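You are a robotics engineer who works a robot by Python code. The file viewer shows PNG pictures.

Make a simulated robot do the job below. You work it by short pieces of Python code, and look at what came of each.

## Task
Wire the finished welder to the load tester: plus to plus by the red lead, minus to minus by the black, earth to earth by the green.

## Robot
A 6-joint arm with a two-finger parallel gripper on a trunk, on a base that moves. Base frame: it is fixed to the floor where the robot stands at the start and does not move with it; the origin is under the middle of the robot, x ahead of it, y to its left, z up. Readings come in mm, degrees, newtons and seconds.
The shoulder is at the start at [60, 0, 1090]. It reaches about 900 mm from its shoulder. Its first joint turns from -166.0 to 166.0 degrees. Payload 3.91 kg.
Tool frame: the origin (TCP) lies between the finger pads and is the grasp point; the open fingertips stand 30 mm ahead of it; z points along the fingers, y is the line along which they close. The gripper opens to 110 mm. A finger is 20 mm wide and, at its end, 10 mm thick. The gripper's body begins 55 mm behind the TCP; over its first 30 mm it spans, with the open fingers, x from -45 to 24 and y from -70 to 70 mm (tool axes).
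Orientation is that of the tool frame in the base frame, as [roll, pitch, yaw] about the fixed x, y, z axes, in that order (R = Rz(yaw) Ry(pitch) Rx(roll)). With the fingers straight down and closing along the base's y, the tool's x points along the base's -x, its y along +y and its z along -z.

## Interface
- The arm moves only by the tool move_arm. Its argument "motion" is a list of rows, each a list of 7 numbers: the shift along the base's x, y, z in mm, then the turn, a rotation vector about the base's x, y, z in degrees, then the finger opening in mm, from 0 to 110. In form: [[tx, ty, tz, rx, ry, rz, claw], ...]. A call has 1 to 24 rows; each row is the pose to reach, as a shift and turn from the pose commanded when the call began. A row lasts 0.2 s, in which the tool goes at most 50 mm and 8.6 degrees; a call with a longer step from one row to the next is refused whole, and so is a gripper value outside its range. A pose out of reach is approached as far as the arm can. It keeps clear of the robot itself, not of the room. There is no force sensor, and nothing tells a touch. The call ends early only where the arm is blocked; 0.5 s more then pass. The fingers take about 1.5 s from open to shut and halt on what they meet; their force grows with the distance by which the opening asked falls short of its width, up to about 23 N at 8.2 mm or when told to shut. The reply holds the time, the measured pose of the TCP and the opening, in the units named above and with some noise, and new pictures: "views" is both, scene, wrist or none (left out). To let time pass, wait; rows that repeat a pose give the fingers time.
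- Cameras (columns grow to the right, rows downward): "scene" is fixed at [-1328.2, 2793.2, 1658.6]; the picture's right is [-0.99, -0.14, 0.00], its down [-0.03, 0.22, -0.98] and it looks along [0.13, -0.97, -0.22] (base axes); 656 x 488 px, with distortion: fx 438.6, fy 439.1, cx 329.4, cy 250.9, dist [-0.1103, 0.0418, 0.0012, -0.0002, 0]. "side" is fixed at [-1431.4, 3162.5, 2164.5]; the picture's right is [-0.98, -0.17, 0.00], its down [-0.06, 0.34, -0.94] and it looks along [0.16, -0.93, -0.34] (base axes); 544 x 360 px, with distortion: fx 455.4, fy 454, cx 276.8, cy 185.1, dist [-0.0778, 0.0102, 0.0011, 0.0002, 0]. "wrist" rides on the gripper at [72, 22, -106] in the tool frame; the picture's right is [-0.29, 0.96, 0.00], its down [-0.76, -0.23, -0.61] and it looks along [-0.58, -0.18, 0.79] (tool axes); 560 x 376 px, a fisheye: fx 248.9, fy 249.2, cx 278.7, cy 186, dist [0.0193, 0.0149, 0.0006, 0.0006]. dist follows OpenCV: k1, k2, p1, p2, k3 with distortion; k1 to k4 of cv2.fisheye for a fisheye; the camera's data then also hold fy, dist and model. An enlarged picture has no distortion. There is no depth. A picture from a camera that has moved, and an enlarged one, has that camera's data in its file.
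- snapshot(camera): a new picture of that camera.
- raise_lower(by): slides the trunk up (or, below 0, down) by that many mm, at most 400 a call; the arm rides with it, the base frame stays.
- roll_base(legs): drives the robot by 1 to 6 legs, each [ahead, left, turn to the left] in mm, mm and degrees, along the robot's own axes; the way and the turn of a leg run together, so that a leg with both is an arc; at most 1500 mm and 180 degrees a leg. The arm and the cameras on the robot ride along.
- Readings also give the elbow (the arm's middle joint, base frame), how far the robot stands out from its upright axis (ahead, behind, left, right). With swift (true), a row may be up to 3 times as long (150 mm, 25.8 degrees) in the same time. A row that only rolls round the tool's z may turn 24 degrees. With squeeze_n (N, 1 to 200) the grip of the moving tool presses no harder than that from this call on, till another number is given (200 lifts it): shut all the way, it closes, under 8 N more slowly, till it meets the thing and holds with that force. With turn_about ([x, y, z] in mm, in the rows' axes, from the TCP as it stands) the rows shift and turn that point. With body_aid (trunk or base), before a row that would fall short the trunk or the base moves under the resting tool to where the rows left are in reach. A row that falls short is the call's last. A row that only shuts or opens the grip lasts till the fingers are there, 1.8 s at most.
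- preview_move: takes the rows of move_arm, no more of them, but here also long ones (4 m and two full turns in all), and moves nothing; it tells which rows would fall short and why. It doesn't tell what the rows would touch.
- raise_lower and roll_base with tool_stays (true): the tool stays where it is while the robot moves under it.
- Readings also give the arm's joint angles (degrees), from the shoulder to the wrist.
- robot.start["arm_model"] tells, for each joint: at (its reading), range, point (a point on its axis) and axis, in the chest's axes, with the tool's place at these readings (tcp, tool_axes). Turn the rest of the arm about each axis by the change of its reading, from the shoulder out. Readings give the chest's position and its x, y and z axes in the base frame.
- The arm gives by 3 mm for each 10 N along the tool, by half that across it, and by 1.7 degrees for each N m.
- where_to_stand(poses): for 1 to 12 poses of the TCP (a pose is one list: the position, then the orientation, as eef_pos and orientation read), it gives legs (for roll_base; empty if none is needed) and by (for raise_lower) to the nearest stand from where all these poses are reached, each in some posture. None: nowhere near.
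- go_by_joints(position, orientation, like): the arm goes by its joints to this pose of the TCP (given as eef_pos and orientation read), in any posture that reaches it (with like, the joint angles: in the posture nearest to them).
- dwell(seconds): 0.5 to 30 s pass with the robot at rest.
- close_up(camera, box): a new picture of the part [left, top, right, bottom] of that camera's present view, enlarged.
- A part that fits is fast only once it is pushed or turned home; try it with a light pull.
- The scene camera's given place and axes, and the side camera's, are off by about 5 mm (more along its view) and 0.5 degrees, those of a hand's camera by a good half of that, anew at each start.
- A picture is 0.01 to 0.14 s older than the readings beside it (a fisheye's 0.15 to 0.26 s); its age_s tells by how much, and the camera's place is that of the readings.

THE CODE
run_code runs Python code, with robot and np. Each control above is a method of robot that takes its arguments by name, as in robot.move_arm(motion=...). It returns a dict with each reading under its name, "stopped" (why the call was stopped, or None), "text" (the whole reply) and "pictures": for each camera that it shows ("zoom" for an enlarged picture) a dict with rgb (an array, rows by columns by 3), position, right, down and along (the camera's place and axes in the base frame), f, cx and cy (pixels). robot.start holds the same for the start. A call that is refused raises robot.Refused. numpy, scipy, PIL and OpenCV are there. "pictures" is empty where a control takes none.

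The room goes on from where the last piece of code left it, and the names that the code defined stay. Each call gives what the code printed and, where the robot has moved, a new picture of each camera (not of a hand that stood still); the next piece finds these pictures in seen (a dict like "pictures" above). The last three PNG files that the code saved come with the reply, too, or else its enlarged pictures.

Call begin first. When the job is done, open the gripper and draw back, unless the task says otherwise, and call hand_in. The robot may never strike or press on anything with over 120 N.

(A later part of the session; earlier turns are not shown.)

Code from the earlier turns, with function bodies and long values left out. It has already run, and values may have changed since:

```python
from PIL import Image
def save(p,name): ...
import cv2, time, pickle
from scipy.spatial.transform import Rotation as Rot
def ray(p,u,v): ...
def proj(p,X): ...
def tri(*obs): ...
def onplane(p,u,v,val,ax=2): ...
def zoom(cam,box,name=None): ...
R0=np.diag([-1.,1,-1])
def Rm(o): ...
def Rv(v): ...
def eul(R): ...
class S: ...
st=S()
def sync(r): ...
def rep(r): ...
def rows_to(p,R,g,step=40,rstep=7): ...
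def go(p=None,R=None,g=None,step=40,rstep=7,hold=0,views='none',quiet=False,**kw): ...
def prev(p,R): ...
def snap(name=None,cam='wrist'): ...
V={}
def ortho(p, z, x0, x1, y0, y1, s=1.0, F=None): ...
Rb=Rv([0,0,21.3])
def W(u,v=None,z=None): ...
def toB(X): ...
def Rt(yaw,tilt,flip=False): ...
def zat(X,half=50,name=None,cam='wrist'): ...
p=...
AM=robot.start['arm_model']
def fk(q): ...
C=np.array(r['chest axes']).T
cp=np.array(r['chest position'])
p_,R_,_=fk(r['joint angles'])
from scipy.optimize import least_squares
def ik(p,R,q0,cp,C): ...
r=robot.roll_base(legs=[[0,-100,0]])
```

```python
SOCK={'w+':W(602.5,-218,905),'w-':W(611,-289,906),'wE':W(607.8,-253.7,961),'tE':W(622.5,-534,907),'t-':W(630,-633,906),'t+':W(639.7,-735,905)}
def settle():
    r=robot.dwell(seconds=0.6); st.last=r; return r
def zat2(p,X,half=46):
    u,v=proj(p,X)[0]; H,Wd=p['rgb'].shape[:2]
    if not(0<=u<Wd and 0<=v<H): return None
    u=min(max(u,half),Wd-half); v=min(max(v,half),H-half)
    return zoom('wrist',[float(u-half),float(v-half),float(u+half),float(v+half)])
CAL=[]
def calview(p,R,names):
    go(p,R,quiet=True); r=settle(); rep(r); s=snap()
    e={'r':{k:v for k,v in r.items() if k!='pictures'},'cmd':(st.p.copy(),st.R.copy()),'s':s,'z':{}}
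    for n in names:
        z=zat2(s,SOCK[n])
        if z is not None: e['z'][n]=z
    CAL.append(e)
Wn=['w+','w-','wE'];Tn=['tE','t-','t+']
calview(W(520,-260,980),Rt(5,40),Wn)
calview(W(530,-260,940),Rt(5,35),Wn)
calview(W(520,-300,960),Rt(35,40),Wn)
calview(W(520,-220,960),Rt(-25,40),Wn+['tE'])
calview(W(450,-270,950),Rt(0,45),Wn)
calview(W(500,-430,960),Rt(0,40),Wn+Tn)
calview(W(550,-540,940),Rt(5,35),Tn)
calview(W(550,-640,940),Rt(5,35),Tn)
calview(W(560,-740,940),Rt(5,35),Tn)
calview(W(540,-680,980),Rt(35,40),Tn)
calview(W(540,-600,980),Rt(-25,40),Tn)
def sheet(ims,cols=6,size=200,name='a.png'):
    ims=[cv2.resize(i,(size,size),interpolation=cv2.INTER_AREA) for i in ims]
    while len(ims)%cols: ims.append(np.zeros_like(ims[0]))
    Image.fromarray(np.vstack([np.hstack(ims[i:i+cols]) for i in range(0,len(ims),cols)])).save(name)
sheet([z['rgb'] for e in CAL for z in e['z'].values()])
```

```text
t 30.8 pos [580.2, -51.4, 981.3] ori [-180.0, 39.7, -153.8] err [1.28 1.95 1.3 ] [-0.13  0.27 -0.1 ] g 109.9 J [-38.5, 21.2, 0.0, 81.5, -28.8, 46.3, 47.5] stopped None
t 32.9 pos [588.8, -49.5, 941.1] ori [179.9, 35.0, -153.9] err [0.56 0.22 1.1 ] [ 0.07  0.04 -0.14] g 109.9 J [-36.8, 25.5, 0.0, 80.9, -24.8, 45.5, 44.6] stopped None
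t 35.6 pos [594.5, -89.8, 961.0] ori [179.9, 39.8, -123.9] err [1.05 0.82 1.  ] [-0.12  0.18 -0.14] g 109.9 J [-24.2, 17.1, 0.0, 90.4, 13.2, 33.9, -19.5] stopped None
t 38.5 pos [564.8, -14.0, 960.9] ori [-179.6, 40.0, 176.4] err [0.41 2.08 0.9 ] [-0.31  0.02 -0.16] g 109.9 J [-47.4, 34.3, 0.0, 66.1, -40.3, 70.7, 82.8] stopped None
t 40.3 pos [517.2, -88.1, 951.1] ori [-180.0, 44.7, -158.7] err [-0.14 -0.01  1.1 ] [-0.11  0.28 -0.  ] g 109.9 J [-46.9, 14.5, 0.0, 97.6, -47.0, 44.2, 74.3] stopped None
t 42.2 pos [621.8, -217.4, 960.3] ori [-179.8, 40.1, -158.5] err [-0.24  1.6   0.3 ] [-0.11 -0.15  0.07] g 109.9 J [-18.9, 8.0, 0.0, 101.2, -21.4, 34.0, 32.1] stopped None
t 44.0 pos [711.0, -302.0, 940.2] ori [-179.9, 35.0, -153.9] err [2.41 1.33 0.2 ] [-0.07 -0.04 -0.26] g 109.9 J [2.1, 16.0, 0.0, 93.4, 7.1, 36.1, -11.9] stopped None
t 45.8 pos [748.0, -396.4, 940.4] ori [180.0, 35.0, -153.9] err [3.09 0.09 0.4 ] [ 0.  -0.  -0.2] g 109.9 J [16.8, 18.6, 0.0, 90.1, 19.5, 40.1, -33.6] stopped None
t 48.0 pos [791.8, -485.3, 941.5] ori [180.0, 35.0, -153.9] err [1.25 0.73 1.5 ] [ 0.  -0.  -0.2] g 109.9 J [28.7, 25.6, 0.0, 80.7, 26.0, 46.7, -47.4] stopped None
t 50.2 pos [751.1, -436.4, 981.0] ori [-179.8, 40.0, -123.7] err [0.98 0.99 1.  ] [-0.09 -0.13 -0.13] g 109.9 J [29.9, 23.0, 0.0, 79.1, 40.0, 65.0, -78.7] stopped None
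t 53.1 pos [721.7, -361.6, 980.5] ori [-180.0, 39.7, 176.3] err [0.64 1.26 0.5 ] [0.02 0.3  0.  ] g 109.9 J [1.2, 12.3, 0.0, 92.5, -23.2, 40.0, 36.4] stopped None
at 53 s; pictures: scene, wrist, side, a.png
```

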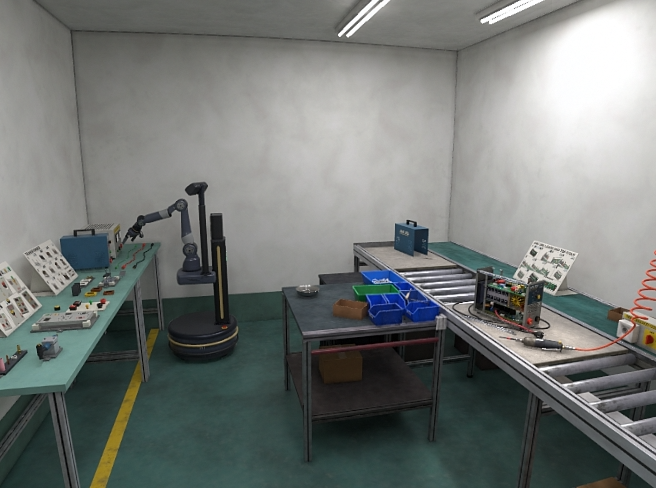

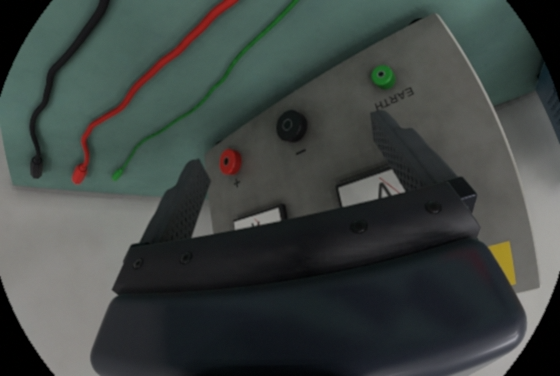

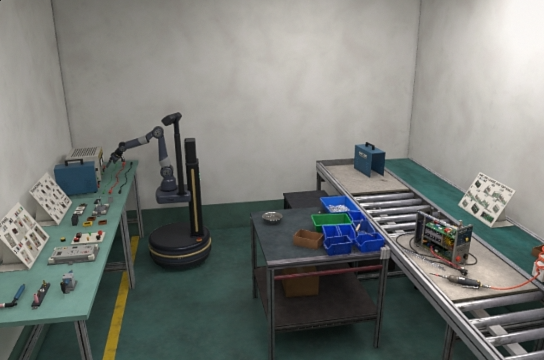

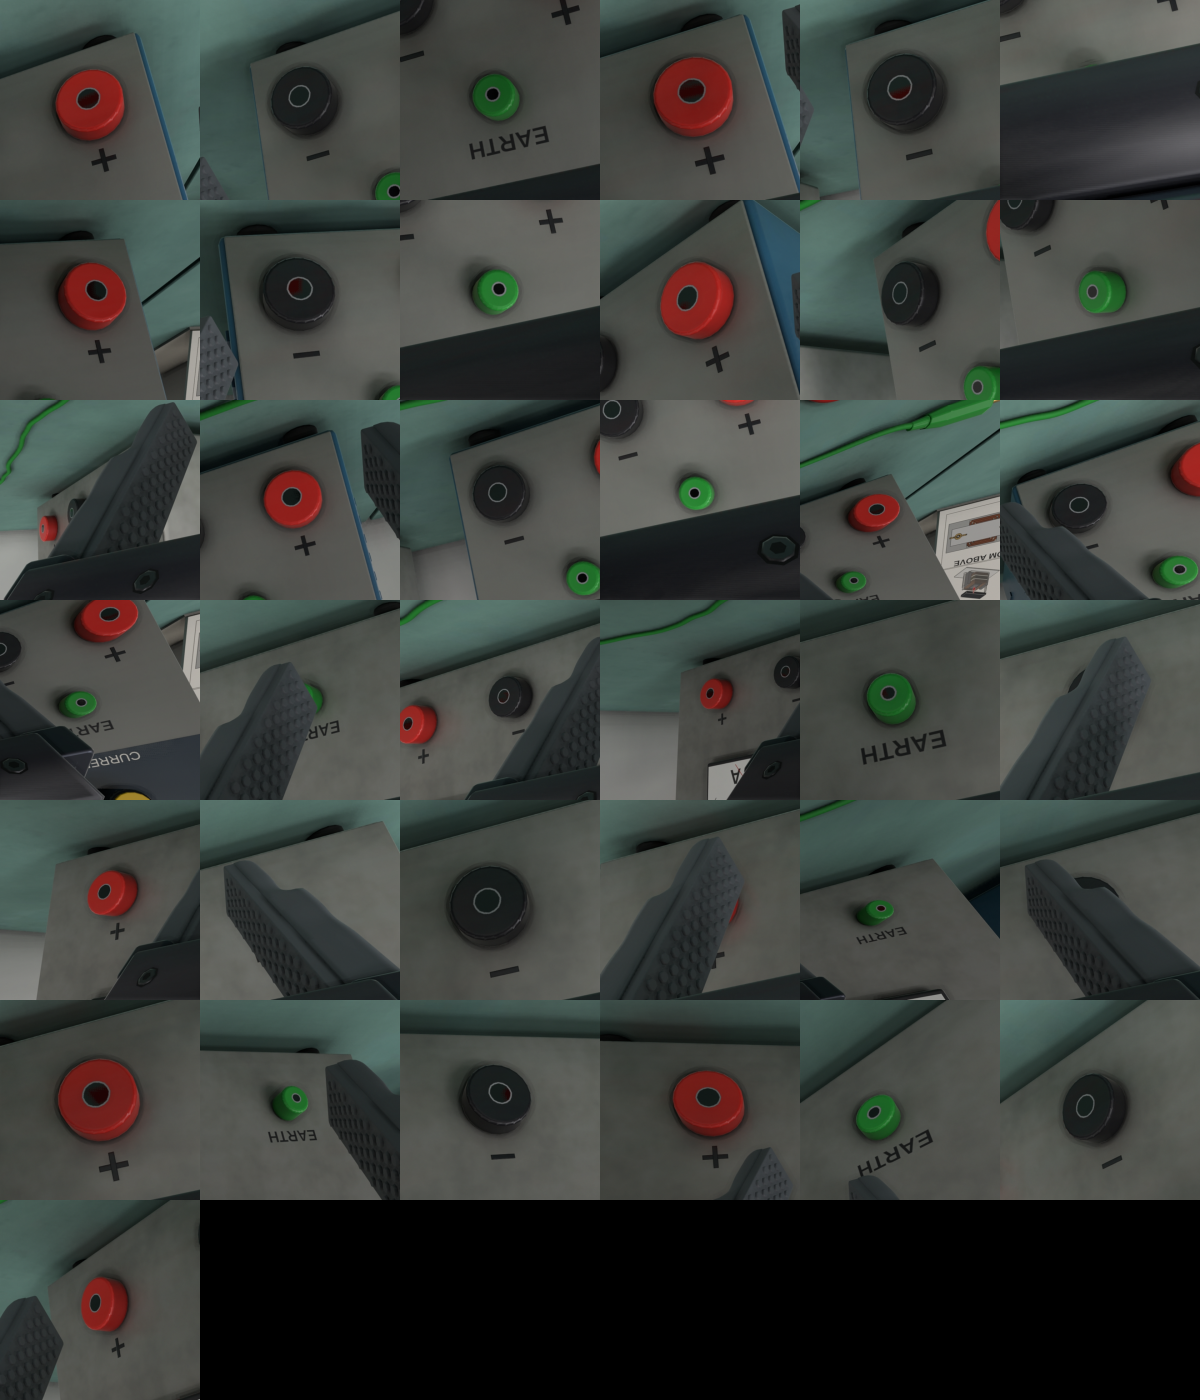

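```python
from scipy.ndimage import map_coordinates, gaussian_filter
from scipy.optimize import minimize
NRM={'w':W(np.cos(np.radians(6)),np.sin(np.radians(6)),0),'t':W(np.cos(np.radians(5)),np.sin(np.radians(5)),0)}
def circ(c,n,r,N=48):
    a=np.cross([0,0,1.],n);a/=np.linalg.norm(a);b=np.cross(n,a);t=np.linspace(0,2*np.pi,N,endpoint=False)
    return c+r*(np.outer(np.cos(t),a)+np.outer(np.sin(t),b))
def findring(z,name,guess=None,rad=45):
    r0=2.6 if name[1]=='E' else 4.9
    P=proj(z,circ(SOCK[name],NRM[name[0]],r0));c0=proj(z,SOCK[name])[0];D=P-c0
    im=z['rgb'].astype(float); g=im[...,2] if name[1]!='-' else im.mean(2)
    rg=gaussian_filter(g,1.0)
    k=3.5/np.linalg.norm(D,axis=1)[:,None]
    def sc(c,A):
        E=D@A.T
        f=lambda Q: map_coordinates(rg,[Q[:,1],Q[:,0]],order=1,mode='nearest')
        return np.mean(np.clip(f(c+E)-0.5*(f(c+E*(1+k))+f(c+E*(1-k))),-5,40))
    if guess is None: guess=c0
    best=(-1e9,)
    for s in (0.85,0.92,1,1.08):
        for dx in range(-rad,rad+1,2):
            for dy in range(-rad,rad+1,2):
                c=np.array(guess)+[dx,dy]; v=sc(c,np.eye(2)*s)
                if v>best[0]: best=(v,c,s)
    f=lambda x:-sc(x[:2],np.array([[x[2],x[4]],[x[4],x[3]]])/20)
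    x0=np.r_[best[1],best[2]*20,best[2]*20,0]
    o=minimize(f,x0,method='Nelder-Mead',options={'initial_simplex':np.vstack([x0,x0+np.eye(5)]),'xatol':.02,'fatol':.01})
    A=np.array([[o.x[2],o.x[4]],[o.x[4],o.x[3]]])/20
    return o.x[:2],o.x[:2]+D@A.T,-o.fun,r0*np.sqrt(abs(np.linalg.det(A)))
G=[(88,98),(99,96),(92,94),(91,91),(98,88),None,(97,90),(99,88),(98,89),(87,98),(100,93),(92,92),None,(91,97),(97,92),(94,93),(76,109),(84,101),(81,103),None,(103,96),(110,93),(88,93),None,(104,92),None,(86,100),None,(80,109),None,(96,94),(96,98),(99,93),(108,97),(74,112),(85,105),(95,103)]
i=0;ims=[];OBS=[]
for k,e in enumerate(CAL):
    for n,z in e['z'].items():
        g=G[i];i+=1
        if g is None: continue
        s=z['rgb'].shape[0]/200
        c,P,q,rr=findring(z,n,np.array(g)*s,rad=6)
        OBS.append((k,n,z,c,rr)); im=z['rgb'].copy()
        for x in P[::3]: cv2.circle(im,tuple(np.round(x).astype(int)),1,(255,255,0),-1)
        ci=c.astype(int); ims.append(im[ci[1]-60:ci[1]+60,ci[0]-60:ci[0]+60]); print(k,n,c,round(q,1),round(rr,2))
sheet(ims,8,140)
```

```text
0 w+ [246.56 276.21] 40.0 5.34
0 w- [277.76 269.12] 40.0 5.26
0 wE [259.6 263.2] 40.0 2.81
1 w+ [256.02 254.03] 40.0 5.38
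1 w- [278.4 245.4] 40.0 5.29
2 w+ [269.02 252.64] 40.0 5.48
2 w- [279.2 246.4] 40.0 5.41
2 wE [276.4 249.2] 40.0 2.81
3 w+ [243.8  273.97] 40.0 5.22
3 w- [279.1  260.29] 40.0 5.11
3 wE [257.95 256.75] 40.0 2.74
4 w+ [255.93 271.02] 40.0 5.39
4 w- [273.6 257.6] 40.0 5.29
4 wE [263.2 260.4] 40.0 2.81
5 w+ [214.4  305.76] 40.0 5.43
5 w- [221.06 293.58] 40.0 5.39
5 wE [227.8 286.4] 40.0 2.81
5 t- [289.4 268.8] 40.0 5.29
5 t+ [307.46 260.97] 34.4 5.5
6 tE [247.23 260.38] 40.0 2.87
6 t+ [291.58 256.22] 40.0 5.44
7 t- [243.64 281.96] 40.0 5.42
8 tE [226.  303.2] 40.0 2.87
8 t+ [268.25 263.04] 40.0 5.52
9 tE [269.8 274.4] 40.0 2.81
9 t- [280.42 260.15] 40.0 5.56
9 t+ [302.83 272.09] 40.0 5.58
10 tE [207.2 314.6] 40.0 2.81
10 t- [238. 296.] 40.0 5.29
10 t+ [266.18 287.96] 39.8 5.45
at 53 s; pictures: a.png
```

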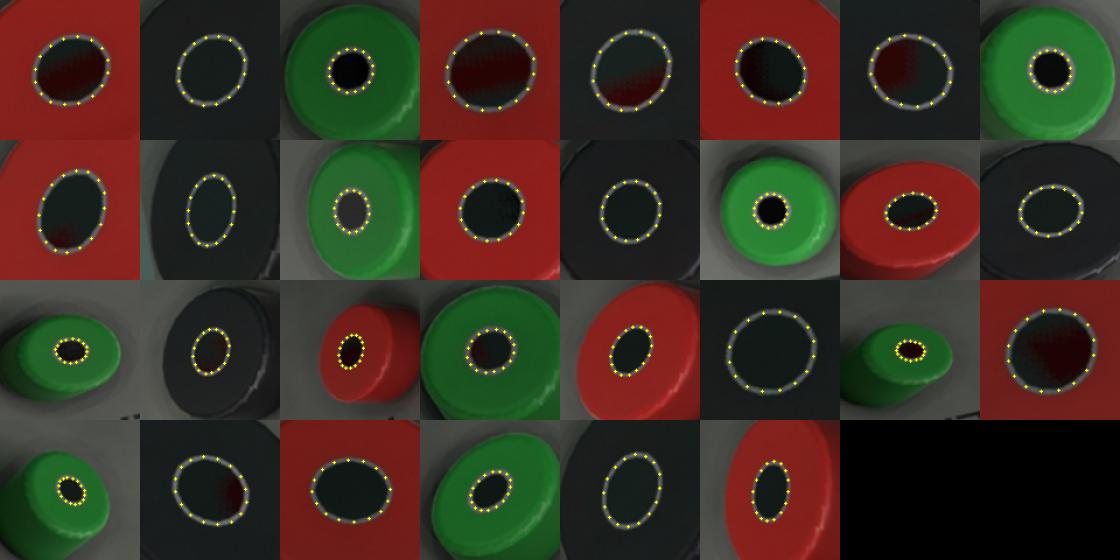

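```python
import inspect
def findring(z,name,guess=None,rad=45,X=None):
    r0=2.85 if name[1]=='E' else 5.35
    X=SOCK[name] if X is None else X
    P=proj(z,circ(X,NRM[name[0]],r0));c0=proj(z,X)[0];D=P-c0
    im=z['rgb'].astype(float); g=im[...,2] if name[1]!='-' else im.mean(2)
    rg=gaussian_filter(g,1.2)
    k=4.5/np.linalg.norm(D,axis=1)[:,None]
    def sc(c,A,top=200):
        E=D@A.T
        f=lambda Q: map_coordinates(rg,[Q[:,1],Q[:,0]],order=1,mode='nearest')
        return np.mean(np.clip(f(c+E)-0.5*(f(c+E*(1+k))+f(c+E*(1-k))),-5,top))
    if guess is None: guess=c0
    best=(-1e9,)
    for s in (0.95,1.03):
        for dx in range(-rad,rad+1,2):
            for dy in range(-rad,rad+1,2):
                c=np.array(guess)+[dx,dy]; v=sc(c,np.eye(2)*s,40)
                if v>best[0]: best=(v,c,s)
    f=lambda x:-sc(x[:2],np.array([[x[2],x[4]],[x[4],x[3]]])/20)
    x0=np.r_[best[1],best[2]*20,best[2]*20,0]
    o=minimize(f,x0,method='Nelder-Mead',options={'initial_simplex':np.vstack([x0,x0+np.eye(5)]),'xatol':.02,'fatol':.01})
    A=np.array([[o.x[2],o.x[4]],[o.x[4],o.x[3]]])/20
    return o.x[:2],o.x[:2]+D@A.T,-o.fun,r0*np.sqrt(abs(np.linalg.det(A)))
OBS2=[]
for k,n,z,c,rr in OBS:
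    c,P,q,rr=findring(z,n,c,rad=2); OBS2.append((k,n,z,c,rr,P))
def camR(p): return np.stack([p['right'],p['down'],p['along']],1).astype(float)
for e in CAL[:5]:
    R=Rm(e['r']['orientation']);print(R.T@(e['s']['position']-np.array(e['r']['eef_pos'])),(R.T@camR(e['s'])).T.round(3).tolist())
CT=np.mean([Rm(e['r']['orientation']).T@(e['s']['position']-np.array(e['r']['eef_pos'])) for e in CAL],0)
CR=Rot.from_matrix([Rm(e['r']['orientation']).T@camR(e['s']) for e in CAL]).mean().as_matrix()
def toolpose(p):
    R=Rot.from_matrix(camR(p)).as_matrix()@CR.T
    return np.array(p['position'])-R@CT,R
names=list(SOCK)
def unpack(x):
    return x[:3],x[3:6],{n:x[6+3*i:9+3*i] for i,n in enumerate(names)},x[24:].reshape(-1,6)
def res(x,full=False):
    dt,dr,Sx,dv=unpack(x);out=[]
    for k,n,z,c,rr,P in OBS2:
        p,R=toolpose(z);p=p+dv[k,:3];R=Rv(dv[k,3:])@R
        Rc=R@Rv(dr)@CR;pc=p+R@(CT+dt);q=Rc.T@(Sx[n]-pc)
        out+=list((q[:2]/q[2]*z['f']+[z['cx'],z['cy']]-c)/0.7)
    if full: return np.array(out).reshape(-1,2)*0.7
    return np.r_[out,dt/3,dr/0.3,(dv/[.6,.6,.6,.12,.12,.12]).ravel()]
x0=np.r_[np.zeros(6),np.concatenate([SOCK[n] for n in names]),np.zeros(6*len(CAL))]
o=least_squares(res,x0);dt,dr,Sx,dv=unpack(o.x)
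cov=np.linalg.inv(o.jac.T@o.jac);sd=np.sqrt(np.diag(cov))
print('dt',dt,sd[:3],'dr',dr,sd[3:6],'cost',o.cost)
for i,n in enumerate(names): print(n,toB(Sx[n]),sd[6+3*i:9+3*i])
print(dv); print(res(o.x,True).T)
```

```text
[  71.45   21.09 -105.85] [[-0.29, 0.957, -0.0], [-0.76, -0.231, -0.607], [-0.581, -0.176, 0.794]]
[  71.68   23.54 -105.94] [[-0.289, 0.957, -0.0], [-0.76, -0.23, -0.609], [-0.582, -0.176, 0.794]]
[  73.53   22.25 -106.91] [[-0.29, 0.957, -0.001], [-0.759, -0.231, -0.608], [-0.582, -0.176, 0.794]]
[  71.7    21.98 -106.01] [[-0.289, 0.957, -0.0], [-0.762, -0.23, -0.605], [-0.579, -0.175, 0.796]]
[  72.     23.6  -106.42] [[-0.29, 0.957, -0.0], [-0.76, -0.23, -0.608], [-0.582, -0.176, 0.794]]
dt [ 0.29 -4.06  0.58] [1.74 0.85 2.05] dr [0.4  0.16 0.13] [0.15 0.14 0.12] cost 11.67061709460335
w+ [ 600.22 -224.25  898.66] [0.83 0.83 2.64]
w- [ 610.97 -295.91  898.57] [0.82 0.83 2.64]
wE [ 605.46 -260.08  957.  ] [0.8  0.83 2.64]
tE [ 615.99 -542.38  904.45] [0.94 0.81 2.67]
t- [ 622.57 -642.06  904.8 ] [0.78 0.89 2.67]
t+ [ 629.13 -741.09  905.04] [1.01 0.88 2.7 ]
[[-0.85  0.51 -0.04 -0.05  0.03  0.07]
 [ 0.65 -0.59 -0.23 -0.01 -0.   -0.03]
 [ 0.13  0.01  0.07  0.02 -0.    0.  ]
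 [-0.17  0.27  0.39  0.05 -0.01 -0.01]
 [ 0.28 -0.43 -0.12 -0.01  0.   -0.06]
 [-0.13 -0.01  0.05 -0.03 -0.02 -0.04]
 [ 0.04  0.08  0.35  0.03 -0.   -0.02]
 [-0.65  0.28 -1.22 -0.01  0.07  0.02]
 [ 0.08 -0.47  0.14 -0.03 -0.02  0.  ]
 [ 0.26  0.36  0.25  0.01 -0.04  0.01]
 [ 0.36  0.    0.35  0.02 -0.03  0.01]]
[[ 0.02 -0.12  0.23 -0.34  0.2   0.22 -0.12 -0.09  0.26 -0.11 -0.1  -0.14  0.02 -0.01  0.04  0.08 -0.05 -0.06 -0.02  0.05 -0.05  0.04  0.03 -0.1  -0.07 -0.02
   0.11 -0.03  0.02  0.05]
 [-0.45  0.08  0.25  0.1  -0.09  0.15  0.11 -0.22 -0.04 -0.07  0.16  0.11 -0.03 -0.08  0.24 -0.01 -0.23 -0.07  0.16  0.1  -0.07 -0.27 -0.08  0.08 -0.08  0.13
   0.01 -0.01  0.23 -0.15]]
at 53 s; pictures: none, as the robot has not moved
```

```python
SOCK={n:Sx[n].copy() for n in names}
NRM={'w':W(np.cos(np.radians(8.5)),np.sin(np.radians(8.5)),0),'t':W(np.cos(np.radians(3.8)),np.sin(np.radians(3.8)),0)}
DT,DR=dt.copy(),dr.copy()
def fix(p,pose=None):
    q=dict(p);P,R=toolpose(p) if pose is None else pose
    Rc=R@Rv(DR)@CR;q['position']=P+R@(CT+DT);q['right'],q['down'],q['along']=Rc.T;q['tp']=(P,R);return q
def intool(p): return fix(p,(np.zeros(3),np.eye(3)))
go(W(500,-600,1000),Rt(0,20))
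FT={}
for g in (110,50,0):
    go(g=g,hold=1,quiet=True);r=settle();print(r['gripper_width'])
    s=intool(snap());FT[g]={'w':r['gripper_width']}
    for sg in ((1,-1) if g else (1,)):
        FT[g][sg]=zat2(s,[0,sg*g/2,22],40)
ims=[]
for g in FT:
    for sg in (1,-1):
        if sg not in FT[g]: continue
        z=intool(FT[g][sg]);im=z['rgb'].copy();w=FT[g]['w']/2*sg
        for P in [(10,w,30),(-10,w,30),(0,w,30),(10,w,0),(-10,w,0),(10,w+10*sg,30)]:
            cv2.circle(im,tuple(proj(z,P)[0].round().astype(int)),2,(255,255,0),-1)
        ims.append(im)
Image.fromarray(np.hstack(ims[:2])).save('a.png');Image.fromarray(np.hstack(ims[2:4])).save('b.png');Image.fromarray(ims[4]).save('c.png')
```

```text
t 55.2 pos [686.1, -374.7, 1000.6] ori [179.9, 19.9, -158.8] err [2.3  2.69 0.6 ] [ 0.05  0.13 -0.07] g 109.9 J [9.6, 12.5, 0.0, 82.6, 3.8, 65.4, -10.9] stopped None
109.9
50.3
0.0
at 60 s; pictures: scene, wrist, side, a.png, b.png, c.png
```

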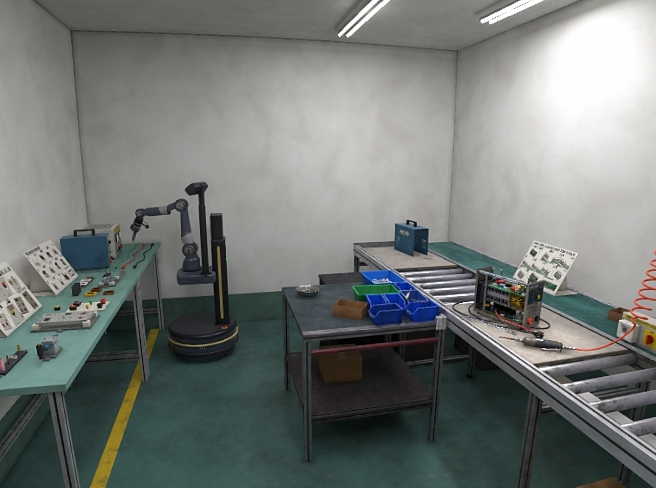

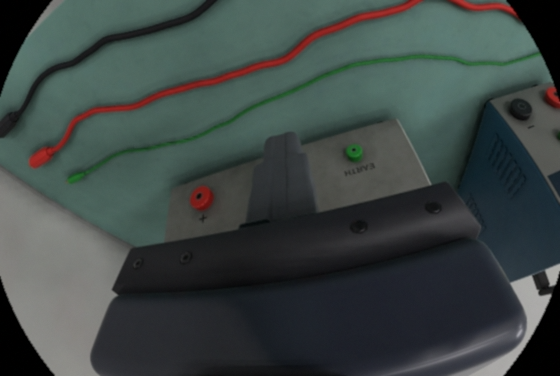

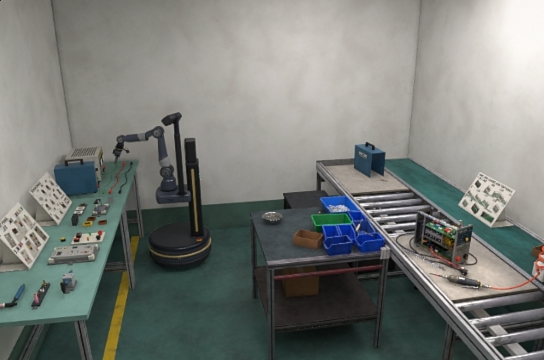

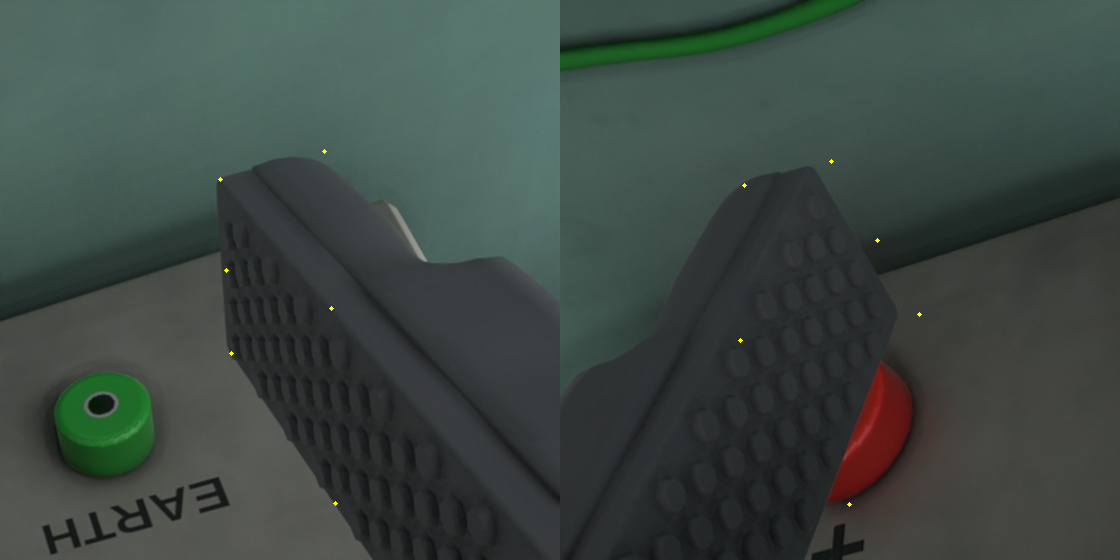

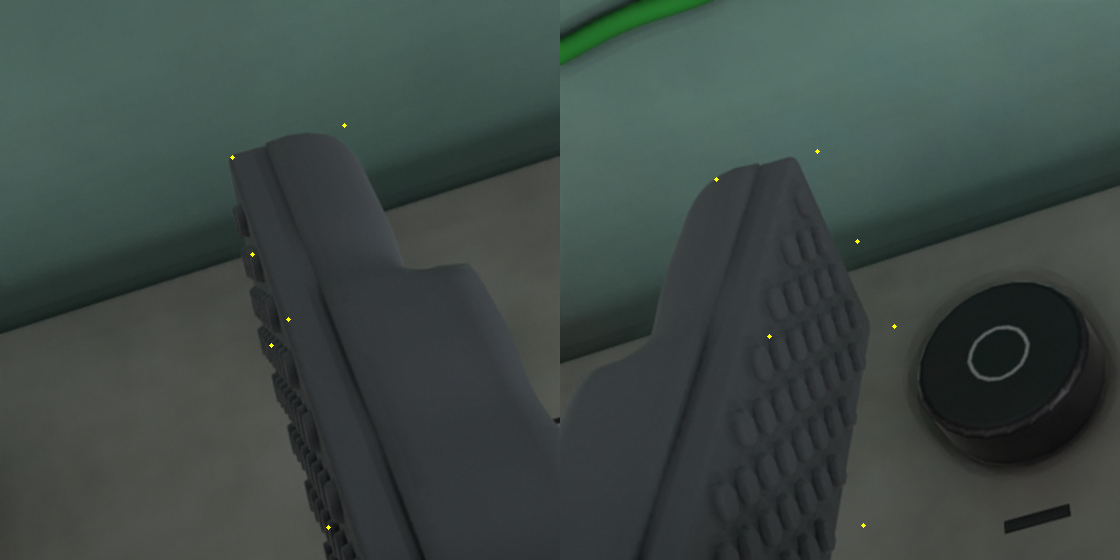

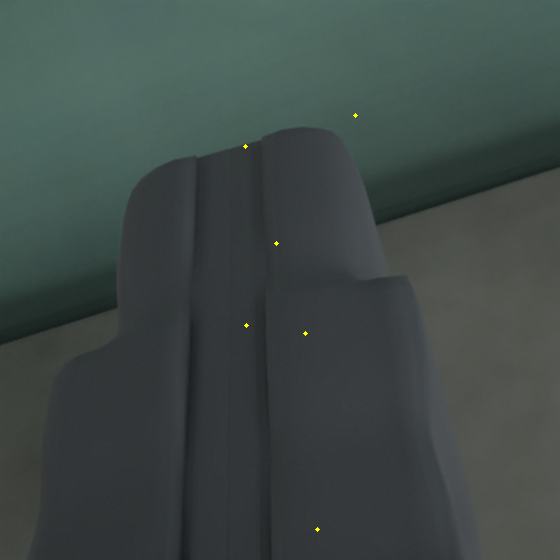

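```python
FOBS=[(110,1,10,(217,181)),(110,1,-10,(228,352)),(110,-1,10,(251,166)),(110,-1,-10,(338,315)),(50,1,10,(229,156)),(50,-1,10,(235,156)),(50,-1,-10,(309,330)),(0,1,10,(229,148))]
def res2(x,full=False):
    dt,dr=x[:3],x[3:6];de=x[-1];out=[]
    for g,sg,xx,uv in FOBS:
        z=FT[g][sg];P=np.array([xx,sg*(FT[g]['w']/2+de) if g else 0,30.])
        q=(Rv(dr)@CR).T@(P-CT-dt);out+=list((q[:2]/q[2]*z['f']+[z['cx'],z['cy']]-uv)/4)
    if full: return np.array(out).reshape(-1,2)*4
    return np.r_[res(x[:-1]),out,(de-.7)/.5]
o2=least_squares(res2,np.r_[o.x,0.7]);dt,dr,Sx,dv=unpack(o2.x[:-1])
sd=np.sqrt(np.diag(np.linalg.inv(o2.jac.T@o2.jac)))
print('dt',dt,sd[:3],'dr',dr,sd[3:6],'cost',o2.cost,o2.x[-1]);print(res2(o2.x,True).T)
for i,n in enumerate(names): print(n,toB(Sx[n]),sd[6+3*i:9+3*i])
SOCK={n:Sx[n].copy() for n in names};DT,DR=dt.copy(),dr.copy()
def look(X,half=46,name=None):
    s=fix(snap());z=fix(zat2(s,X,half))
    if name: save(z,name)
    return z
go(W(480,-300,1000),Rt(45,10),g=110)
go(W(490,-150,960),Rt(80,10));settle()
V['n1']=look(W(490,-165,860),110,'a.png')
V['n1g']=look(W(548,-165,858),50,'b.png')
V['n1r']=look(W(495,-165,860),60,'c.png')
V['n1k']=look(W(430,-165,860),60)
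```

```text
dt [ 0.19 -2.86  0.59] [0.45 0.47 0.6 ] dr [0.39 0.15 0.1 ] [0.14 0.13 0.11] cost 14.012671296574748 0.9785663568446463
[[-0.26  0.27 -0.43  1.53 -0.18 -1.39  2.49  1.5 ]
 [-1.97  1.12 -1.18  2.07 -0.01 -0.44 -0.17  0.13]]
w+ [ 600.13 -222.99  898.8 ] [0.72 0.5  0.5 ]
w- [ 611.02 -294.63  898.67] [0.74 0.44 0.49]
wE [ 605.46 -258.78  957.11] [0.71 0.44 0.44]
tE [ 615.78 -541.14  904.67] [0.79 0.51 0.53]
t- [ 622.68 -640.71  904.89] [0.7  0.47 0.48]
t+ [ 629.5  -739.93  905.04] [0.97 0.49 0.6 ]
t 62.8 pos [556.3, -102.0, 1001.2] ori [-179.9, 10.1, -113.6] err [0.11 3.15 1.2 ] [ 0.05 -0.13  0.08] g 109.8 J [-28.1, 22.9, 0.0, 68.2, 3.0, 79.3, -17.8] stopped None
t 64.8 pos [512.7, 38.5, 960.9] ori [-180.0, 10.0, -78.5] err [1.68 0.26 0.9 ] [ 0.  -0.   0.2] g 109.8 J [-39.5, 40.6, 0.0, 48.5, 6.5, 83.4, -41.4] stopped None
at 65 s; pictures: scene, wrist, side, a.png, b.png, c.png
```

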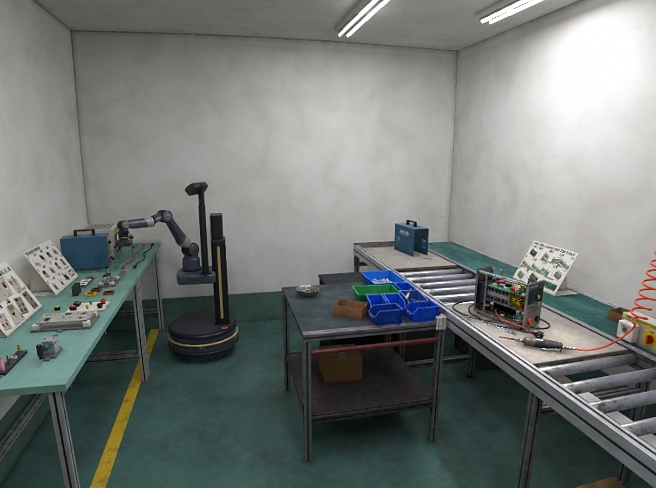

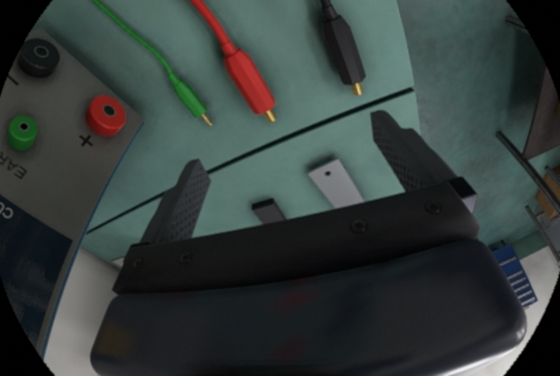

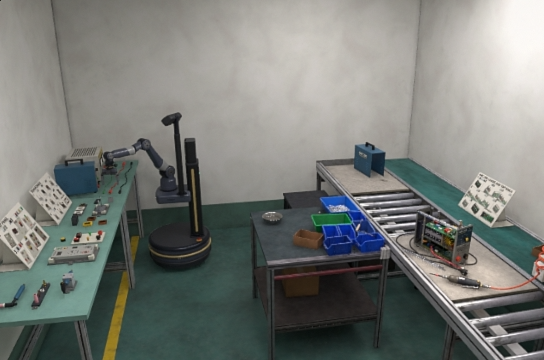

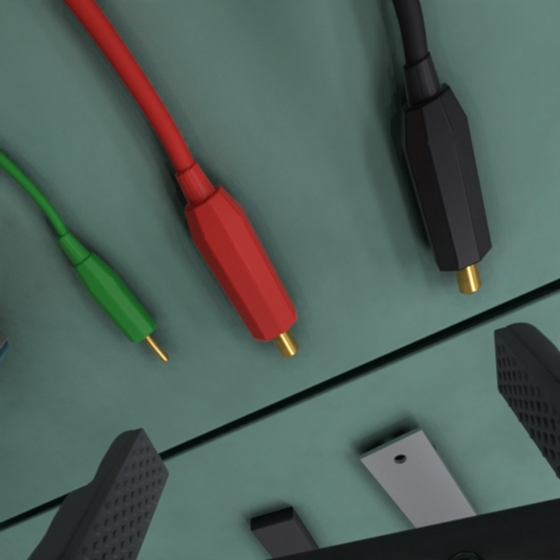

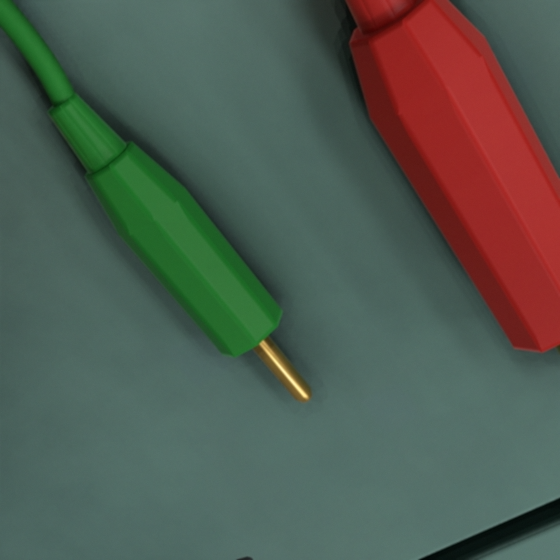

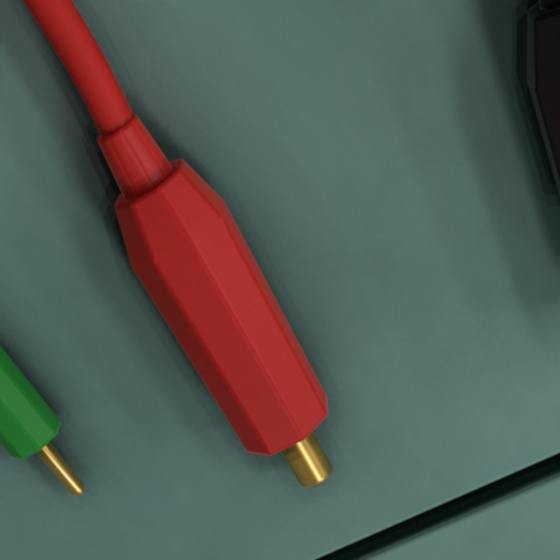

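```python
go(W(490,-90,960),Rt(80,0));settle()
V['n2g']=look(W(548,-165,858),55)
V['n2r']=look(W(495,-165,860),70)
V['n2k']=look(W(430,-165,860),70)
go(W(490,-150,990),Rt(45,10),quiet=True)
go(W(510,-170,950),Rt(10,10));settle()
V['n3g']=look(W(548,-165,858),55)
V['n3r']=look(W(495,-165,860),70)
Image.fromarray(np.hstack([V['n2g']['rgb'],V['n3g']['rgb']])).save('a.png')
Image.fromarray(np.hstack([V['n2r']['rgb'],V['n3r']['rgb']])).save('b.png')
Image.fromarray(np.hstack([V['n1k']['rgb'],V['n2k']['rgb']])).save('c.png')
```

```text
t 66.4 pos [490.3, 94.9, 962.1] ori [-179.9, -0.1, -78.5] err [1.08 0.76 2.1 ] [-0.08 -0.12  0.2 ] g 109.8 J [-46.1, 56.0, 0.0, 20.7, -0.3, 103.2, -34.5] stopped None
Traceback (most recent call last):
  File "code17", line 5, in <module>
    V['n2k']=look(W(430,-165,860),70)
             ~~~~^^^^^^^^^^^^^^^^^^^^
  File "code16", line 16, in look
    s=fix(snap());z=fix(zat2(s,X,half))
                    ~~~^^^^^^^^^^^^^^^^
  File "code15", line 6, in fix
    q=dict(p);P,R=toolpose(p) if pose is None else pose
TypeError: 'NoneType' object is not iterable
at 67 s; pictures: scene, wrist, side, 153_zoom.png, 155_zoom.png
```

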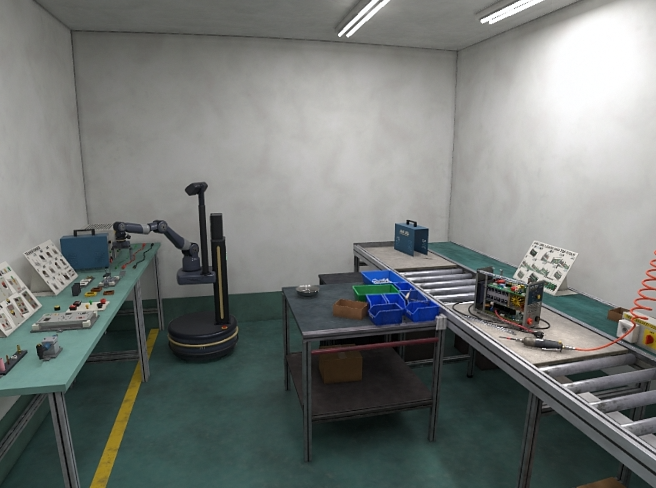

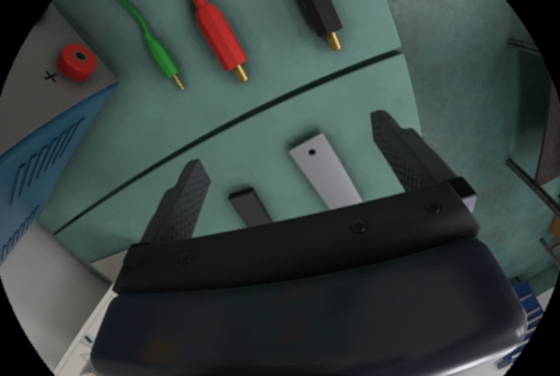

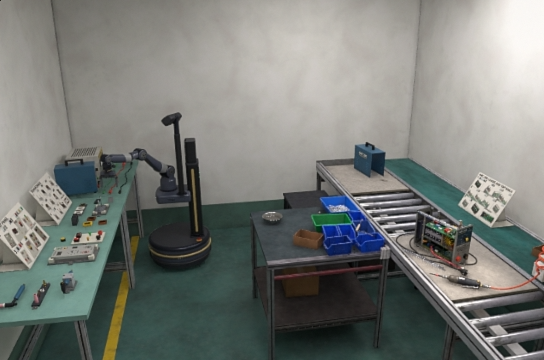

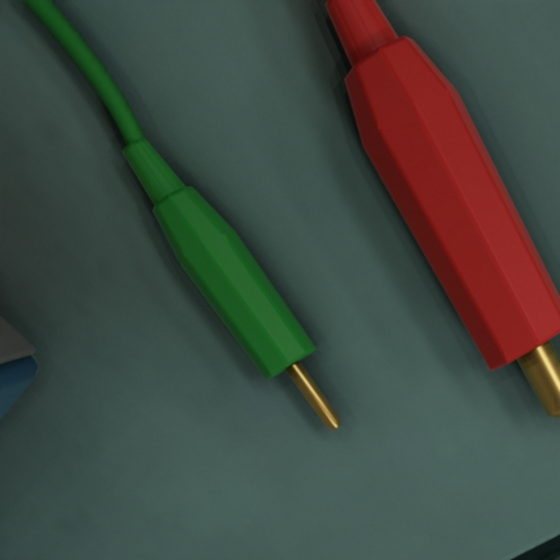

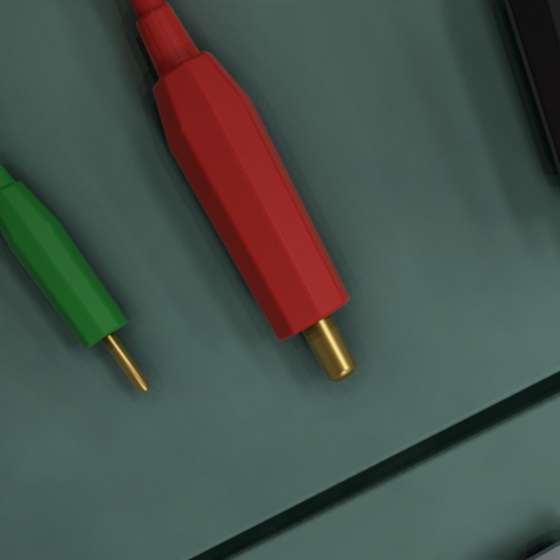

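```python
go(W(490,-150,990),Rt(45,10),quiet=True)
go(W(510,-170,950),Rt(10,10));settle()
V['n3g']=look(W(548,-165,858),55)
V['n3r']=look(W(495,-165,860),70)
Image.fromarray(np.hstack([V['n3r']['rgb'],V['n3g']['rgb']])).save('a.png')
save(V['n1k'],'b.png')
```

```text
t 70.2 pos [537.0, 27.7, 950.7] ori [-180.0, 9.8, -148.7] err [0.08 0.83 0.7 ] [-0.1   0.17  0.  ] g 109.8 J [-40.7, 40.8, 0.0, 49.8, -4.9, 81.0, 30.7] stopped None
at 71 s; pictures: scene, wrist, side, a.png, b.png
```

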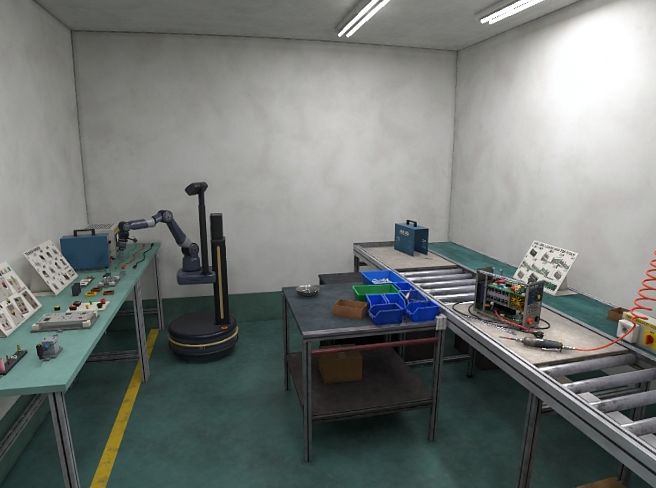

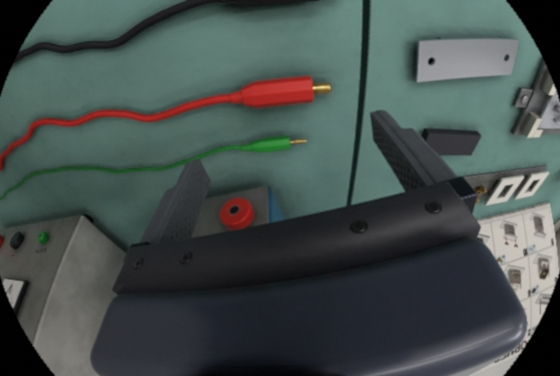

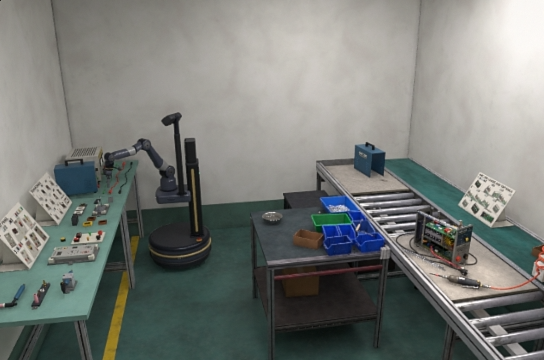

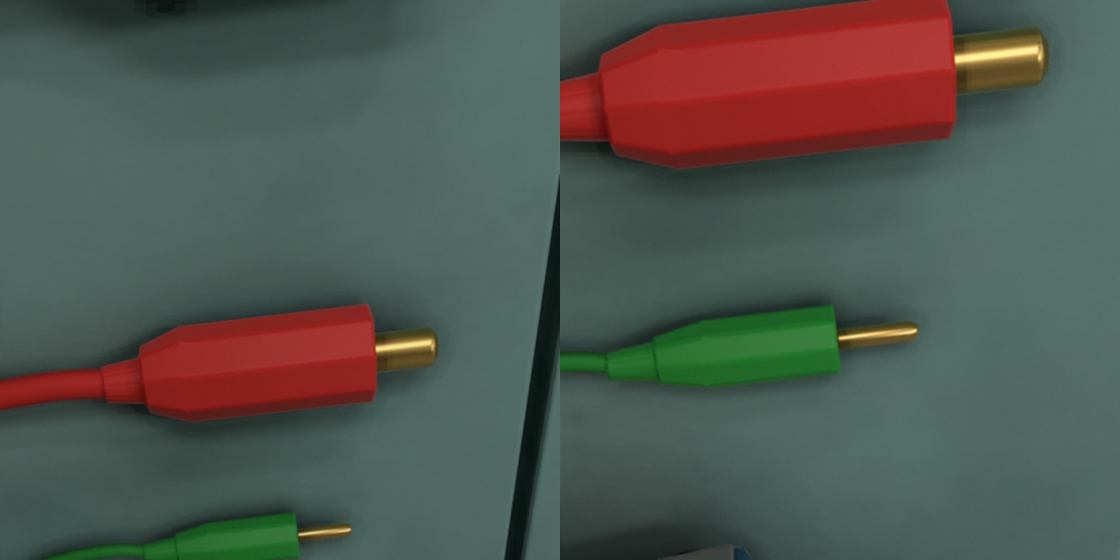

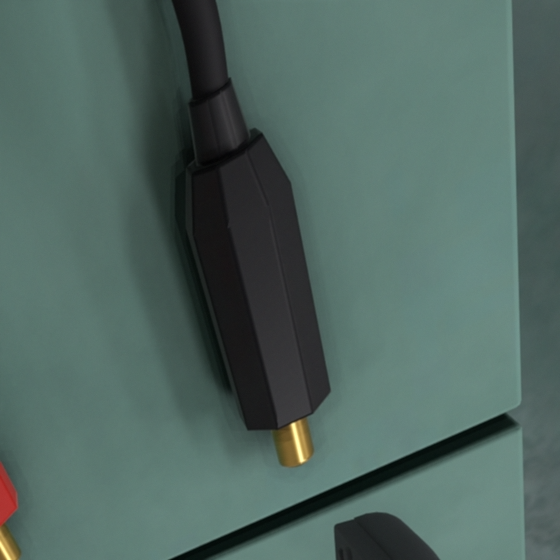

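```python
def T3(*obs):
    X,e=tri(*obs);print(toB(X),e);return X
gt=T3((V['n1g'],307,398),(V['n2g'],336,426),(V['n3g'],358,329)); gb=T3((V['n1g'],64,102),(V['n2g'],133,146),(V['n3g'],48,365))
rt=T3((V['n1r'],317,477),(V['n2r'],343,372),(V['n3r'],437,344)); rb=T3((V['n1r'],118,128),(V['n2r'],152,10),(V['n3r'],103,384))
print(np.linalg.norm(gt-gb),np.linalg.norm(rt-rb))
for z,c,ax in [(V['n3r'],rt,rt-rb),(V['n3g'],gt,gt-gb)]:
    pts={'r':[(375,352),(187,373),(143,381),(103,384),(368,304),(374,401),(378,333),(378,372),(139,347),(148,414),(139,358),(143,403),(102,366),(104,402)],'g':[(277,338),(144,353),(97,360),(48,365),(274,305),(279,372),(279,330),(280,347),(94,336),(100,382),(94,342),(98,378),(46,353),(49,379)]}['r' if z is V['n3r'] else 'g']
    a_=ax/np.linalg.norm(ax);_,d_=ray(z,*pts[0]);n_=d_-a_*(d_@a_);n_/=np.linalg.norm(n_)
    for u,v in pts:
        o_,d_=ray(z,u,v);X=o_+d_*((c-o_)@n_)/(d_@n_);print((u,v),round((X-c)@a_,1),round((X-c)@np.cross(n_,a_),1))
```

```text
[ 562.89 -148.6   851.84] [0.46 0.34 0.72]
[ 562.68 -211.56  851.94] [0.51 0.74 0.96]
[ 508.15 -126.5   855.03] [0.5  0.43 0.6 ]
[ 505.7  -208.68  857.94] [0.62 0.18 0.79]
62.95720629572354 82.27158339356468
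(375, 352) -15.2 -0.5
(187, 373) -61.8 -0.8
(143, 381) -72.8 -0.2
(103, 384) -82.7 -0.7
(368, 304) -16.2 -11.3
(374, 401) -16.1 10.9
(378, 333) -14.2 -4.7
(378, 372) -14.7 4.2
(139, 347) -72.5 -8.0
(148, 414) -72.9 7.6
(139, 358) -72.9 -5.5
(143, 403) -73.7 4.8
(102, 366) -82.2 -4.8
(104, 402) -83.3 3.5
(277, 338) -16.7 -0.7
(144, 353) -43.7 -0.9
(97, 360) -53.4 -0.6
(48, 365) -63.5 -0.8
(274, 305) -16.6 -7.3
(279, 372) -17.0 6.0
(279, 330) -16.1 -2.3
(280, 347) -16.3 1.1
(94, 336) -53.4 -5.5
(100, 382) -53.4 3.8
(94, 342) -53.5 -4.3
(98, 378) -53.7 3.0
(46, 353) -63.6 -3.2
(49, 379) -63.7 2.0
at 71 s; pictures: none, as the robot has not moved
```

```python
from scipy.spatial import ConvexHull
DIM={'big':dict(R=11.3,L1=46.,R2=8.,L2=11.5,rp=4.5,Lp=15.,ch=1.5,rb1=5.3,rb2=4.2,Lb=10.),'small':dict(R=6.7,L1=27.,R2=4.7,L2=10.,rp=1.9,Lp=16.5,ch=1.2,rb1=3.6,rb2=2.6,Lb=10.)}
def ringp(s,r,N,ph=0):
    t=np.arange(N)*2*np.pi/N+ph;return np.stack([np.full(N,s),r*np.cos(t),r*np.sin(t)],1)
def parts(D):
    ph=np.pi/8
    body=np.vstack([ringp(0,D['R'],8,ph),ringp(-D['L1'],D['R'],8,ph),ringp(-D['L1']-D['L2'],D['R2'],8,ph)])
    pin=np.vstack([ringp(0,D['rp'],16),ringp(D['Lp']-D['ch'],D['rp'],16),ringp(D['Lp'],D['rp']-D['ch']*.8,16)])
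    e=-D['L1']-D['L2'];boot=np.vstack([ringp(e,D['rb1'],16),ringp(e-D['Lb'],D['rb2'],16)])
    return [body,pin,boot]
def PR(x):  # yaw,pitch(up),roll in degrees
    return Rv([0,0,x[0]])@Rv([0,-x[1],0])@Rv([x[2],0,0])
def samples(z,c,R,D,sp=7):
    ps=parts(D);uv=[proj(z,c+p@R.T) for p in ps];hs=[ConvexHull(u) for u in uv];out=[]
    for k,(u,h) in enumerate(zip(uv,hs)):
        vs=h.vertices
        for i,j in zip(vs,np.roll(vs,-1)):
            L=np.linalg.norm(u[j]-u[i]);n=max(1,int(L/sp));t_=(u[j]-u[i])/max(L,1e-6);nr=np.array([t_[1],-t_[0]])
            for t in (np.arange(n)+.5)/n:
                q=u[i]*(1-t)+u[j]*t
                if any((hs[m].equations[:,:2]@q+hs[m].equations[:,2]).max()<3 for m in range(3) if m!=k): continue
                if not(4<q[0]<z['rgb'].shape[1]-4 and 4<q[1]<z['rgb'].shape[0]-4): continue
                out.append((k,i,j,t,q,nr))
    return out
def chroma(rgb,col):
    f=gaussian_filter(rgb.astype(float),(.8,.8,0));r,g,b=f[...,0],f[...,1],f[...,2]
    gold=(r+g)/2-b+(r-g)*.7
    if col=='r': return r-g,gold
    if col=='g': return g-(b*.8+r*.2),gold
    return -(g*1.3-r*.6),gold
def fitplug(zs,col,c0,ang0,frame=None,free=(),prior=None,rng=(14,8,5,4,3),mask=None,thr=2.0):
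    frame=Rb if frame is None else frame
    D=dict(DIM['small' if col=='g' else 'big']);x=np.r_[np.array(c0,float),ang0,[D[k] for k in free]];x00=x.copy()
    ch=[chroma(z['rgb'],col) for z in zs]
    def un(x):
        d=dict(D);d.update({k:x[6+i] for i,k in enumerate(free)});return frame@x[:3],frame@PR(x[3:6]),d
    for rg in rng:
        c,R,d=un(x);M=[]
        for zi,z in enumerate(zs):
            for k,i,j,t,q,nr in samples(z,c,R,d):
                if mask is not None and mask(zi,q): continue
                s=np.arange(-rg-1,rg+1.01,.5);Q=q+np.outer(s,nr)
                pr=map_coordinates(ch[zi][1 if k==1 else 0],[Q[:,1],Q[:,0]],order=1,mode='nearest');gr=(pr[:-4]-pr[4:])/2
                m=int(np.argmax(gr))
                if gr[m]<thr or m==0 or m==len(gr)-1: continue
                de=.5*(gr[m-1]-gr[m+1])/(gr[m-1]-2*gr[m]+gr[m+1]-1e-9)
                M.append((zi,k,i,j,t,q+nr*(s[m+2]+de*.5),nr))
        def f(x):
            c,R,d=un(x);ps=parts(d);uv=[[proj(z,c+p@R.T) for p in ps] for z in zs]
            e=np.array([(uv[zi][k][i]*(1-t)+uv[zi][k][j]*t-q)@nr*(1 if k!=2 else .5) for zi,k,i,j,t,q,nr in M])
            f.e=e;sc=max(1.,rg/4);e=np.sign(e)*sc*np.sqrt(np.log1p((e/sc)**2))
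            return np.r_[e,(x-x00)/20,prior(x) if prior else []]
        o=least_squares(f,x);x=o.x
    f(x);sd=np.sqrt(np.diag(np.linalg.inv(o.jac.T@o.jac)));c,R,d=un(x);ims=[]
    for zi,z in enumerate(zs):
        im=z['rgb'].copy()
        for s_ in samples(z,c,R,d): cv2.circle(im,tuple(s_[4].round().astype(int)),1,(255,255,255),-1)
        cv2.drawMarker(im,tuple(proj(z,c+R[:,0]*d['Lp'])[0].round().astype(int)),(0,255,255),cv2.MARKER_CROSS,9,1)
        ims.append(im)
    print('fit',col,x,'sd',sd,'n',len(M),'med',np.median(abs(f.e)).round(2))
    return x,c,R,d,ims
def show(ims,name): Image.fromarray(np.hstack(ims)).save(name)
for roll in (0,22):
    xr=fitplug([V['n1r'],V['n2r'],V['n3r']],'r',[507.7,-141.5,855.5],[88.3,-2,roll],free=('R','L1','R2','L2','rp','Lp','rb1','rb2'))
    xg=fitplug([V['n1g'],V['n2g'],V['n3g']],'g',[562.8,-165,851.9],[90,0,roll],free=('R','L1','R2','L2','rp','Lp','rb1','rb2'))
show(xr[4],'a.png');show(xg[4],'b.png')
```

```text
fit r [ 508.76 -141.71  852.76   88.96   -0.08    0.13   11.37   46.97    7.87   10.44    4.38   16.23    5.48    4.37] sd [0.07 0.1  0.22 0.12 0.38 0.9  0.03 0.32 0.11 0.32 0.04 0.17 0.19 0.16] n 336 med 0.27
fit g [ 565.79 -165.27  847.05   89.89    0.18    5.95    7.34   26.57    5.55    8.38    1.94   16.57    4.2     3.06] sd [0.11 0.09 0.18 0.3  0.5  1.8  0.06 0.47 0.11 0.49 0.03 0.12 0.18 0.13] n 292 med 0.37
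fit r [ 508.77 -141.72  852.74   88.94   -0.14    0.15   11.37   46.85    7.89   10.54    4.38   16.25    5.47    4.37] sd [0.07 0.1  0.22 0.12 0.38 0.9  0.03 0.32 0.11 0.32 0.04 0.17 0.19 0.16] n 340 med 0.28
fit g [ 565.67 -165.19  847.28   89.75   -0.05   48.71    7.32   26.55    5.     11.21    1.94   17.07    3.84    2.78] sd [0.11 0.1  0.19 0.29 0.49 0.92 0.03 0.44 0.09 0.45 0.03 0.13 0.16 0.15] n 297 med 0.3
at 71 s; pictures: a.png, b.png
```

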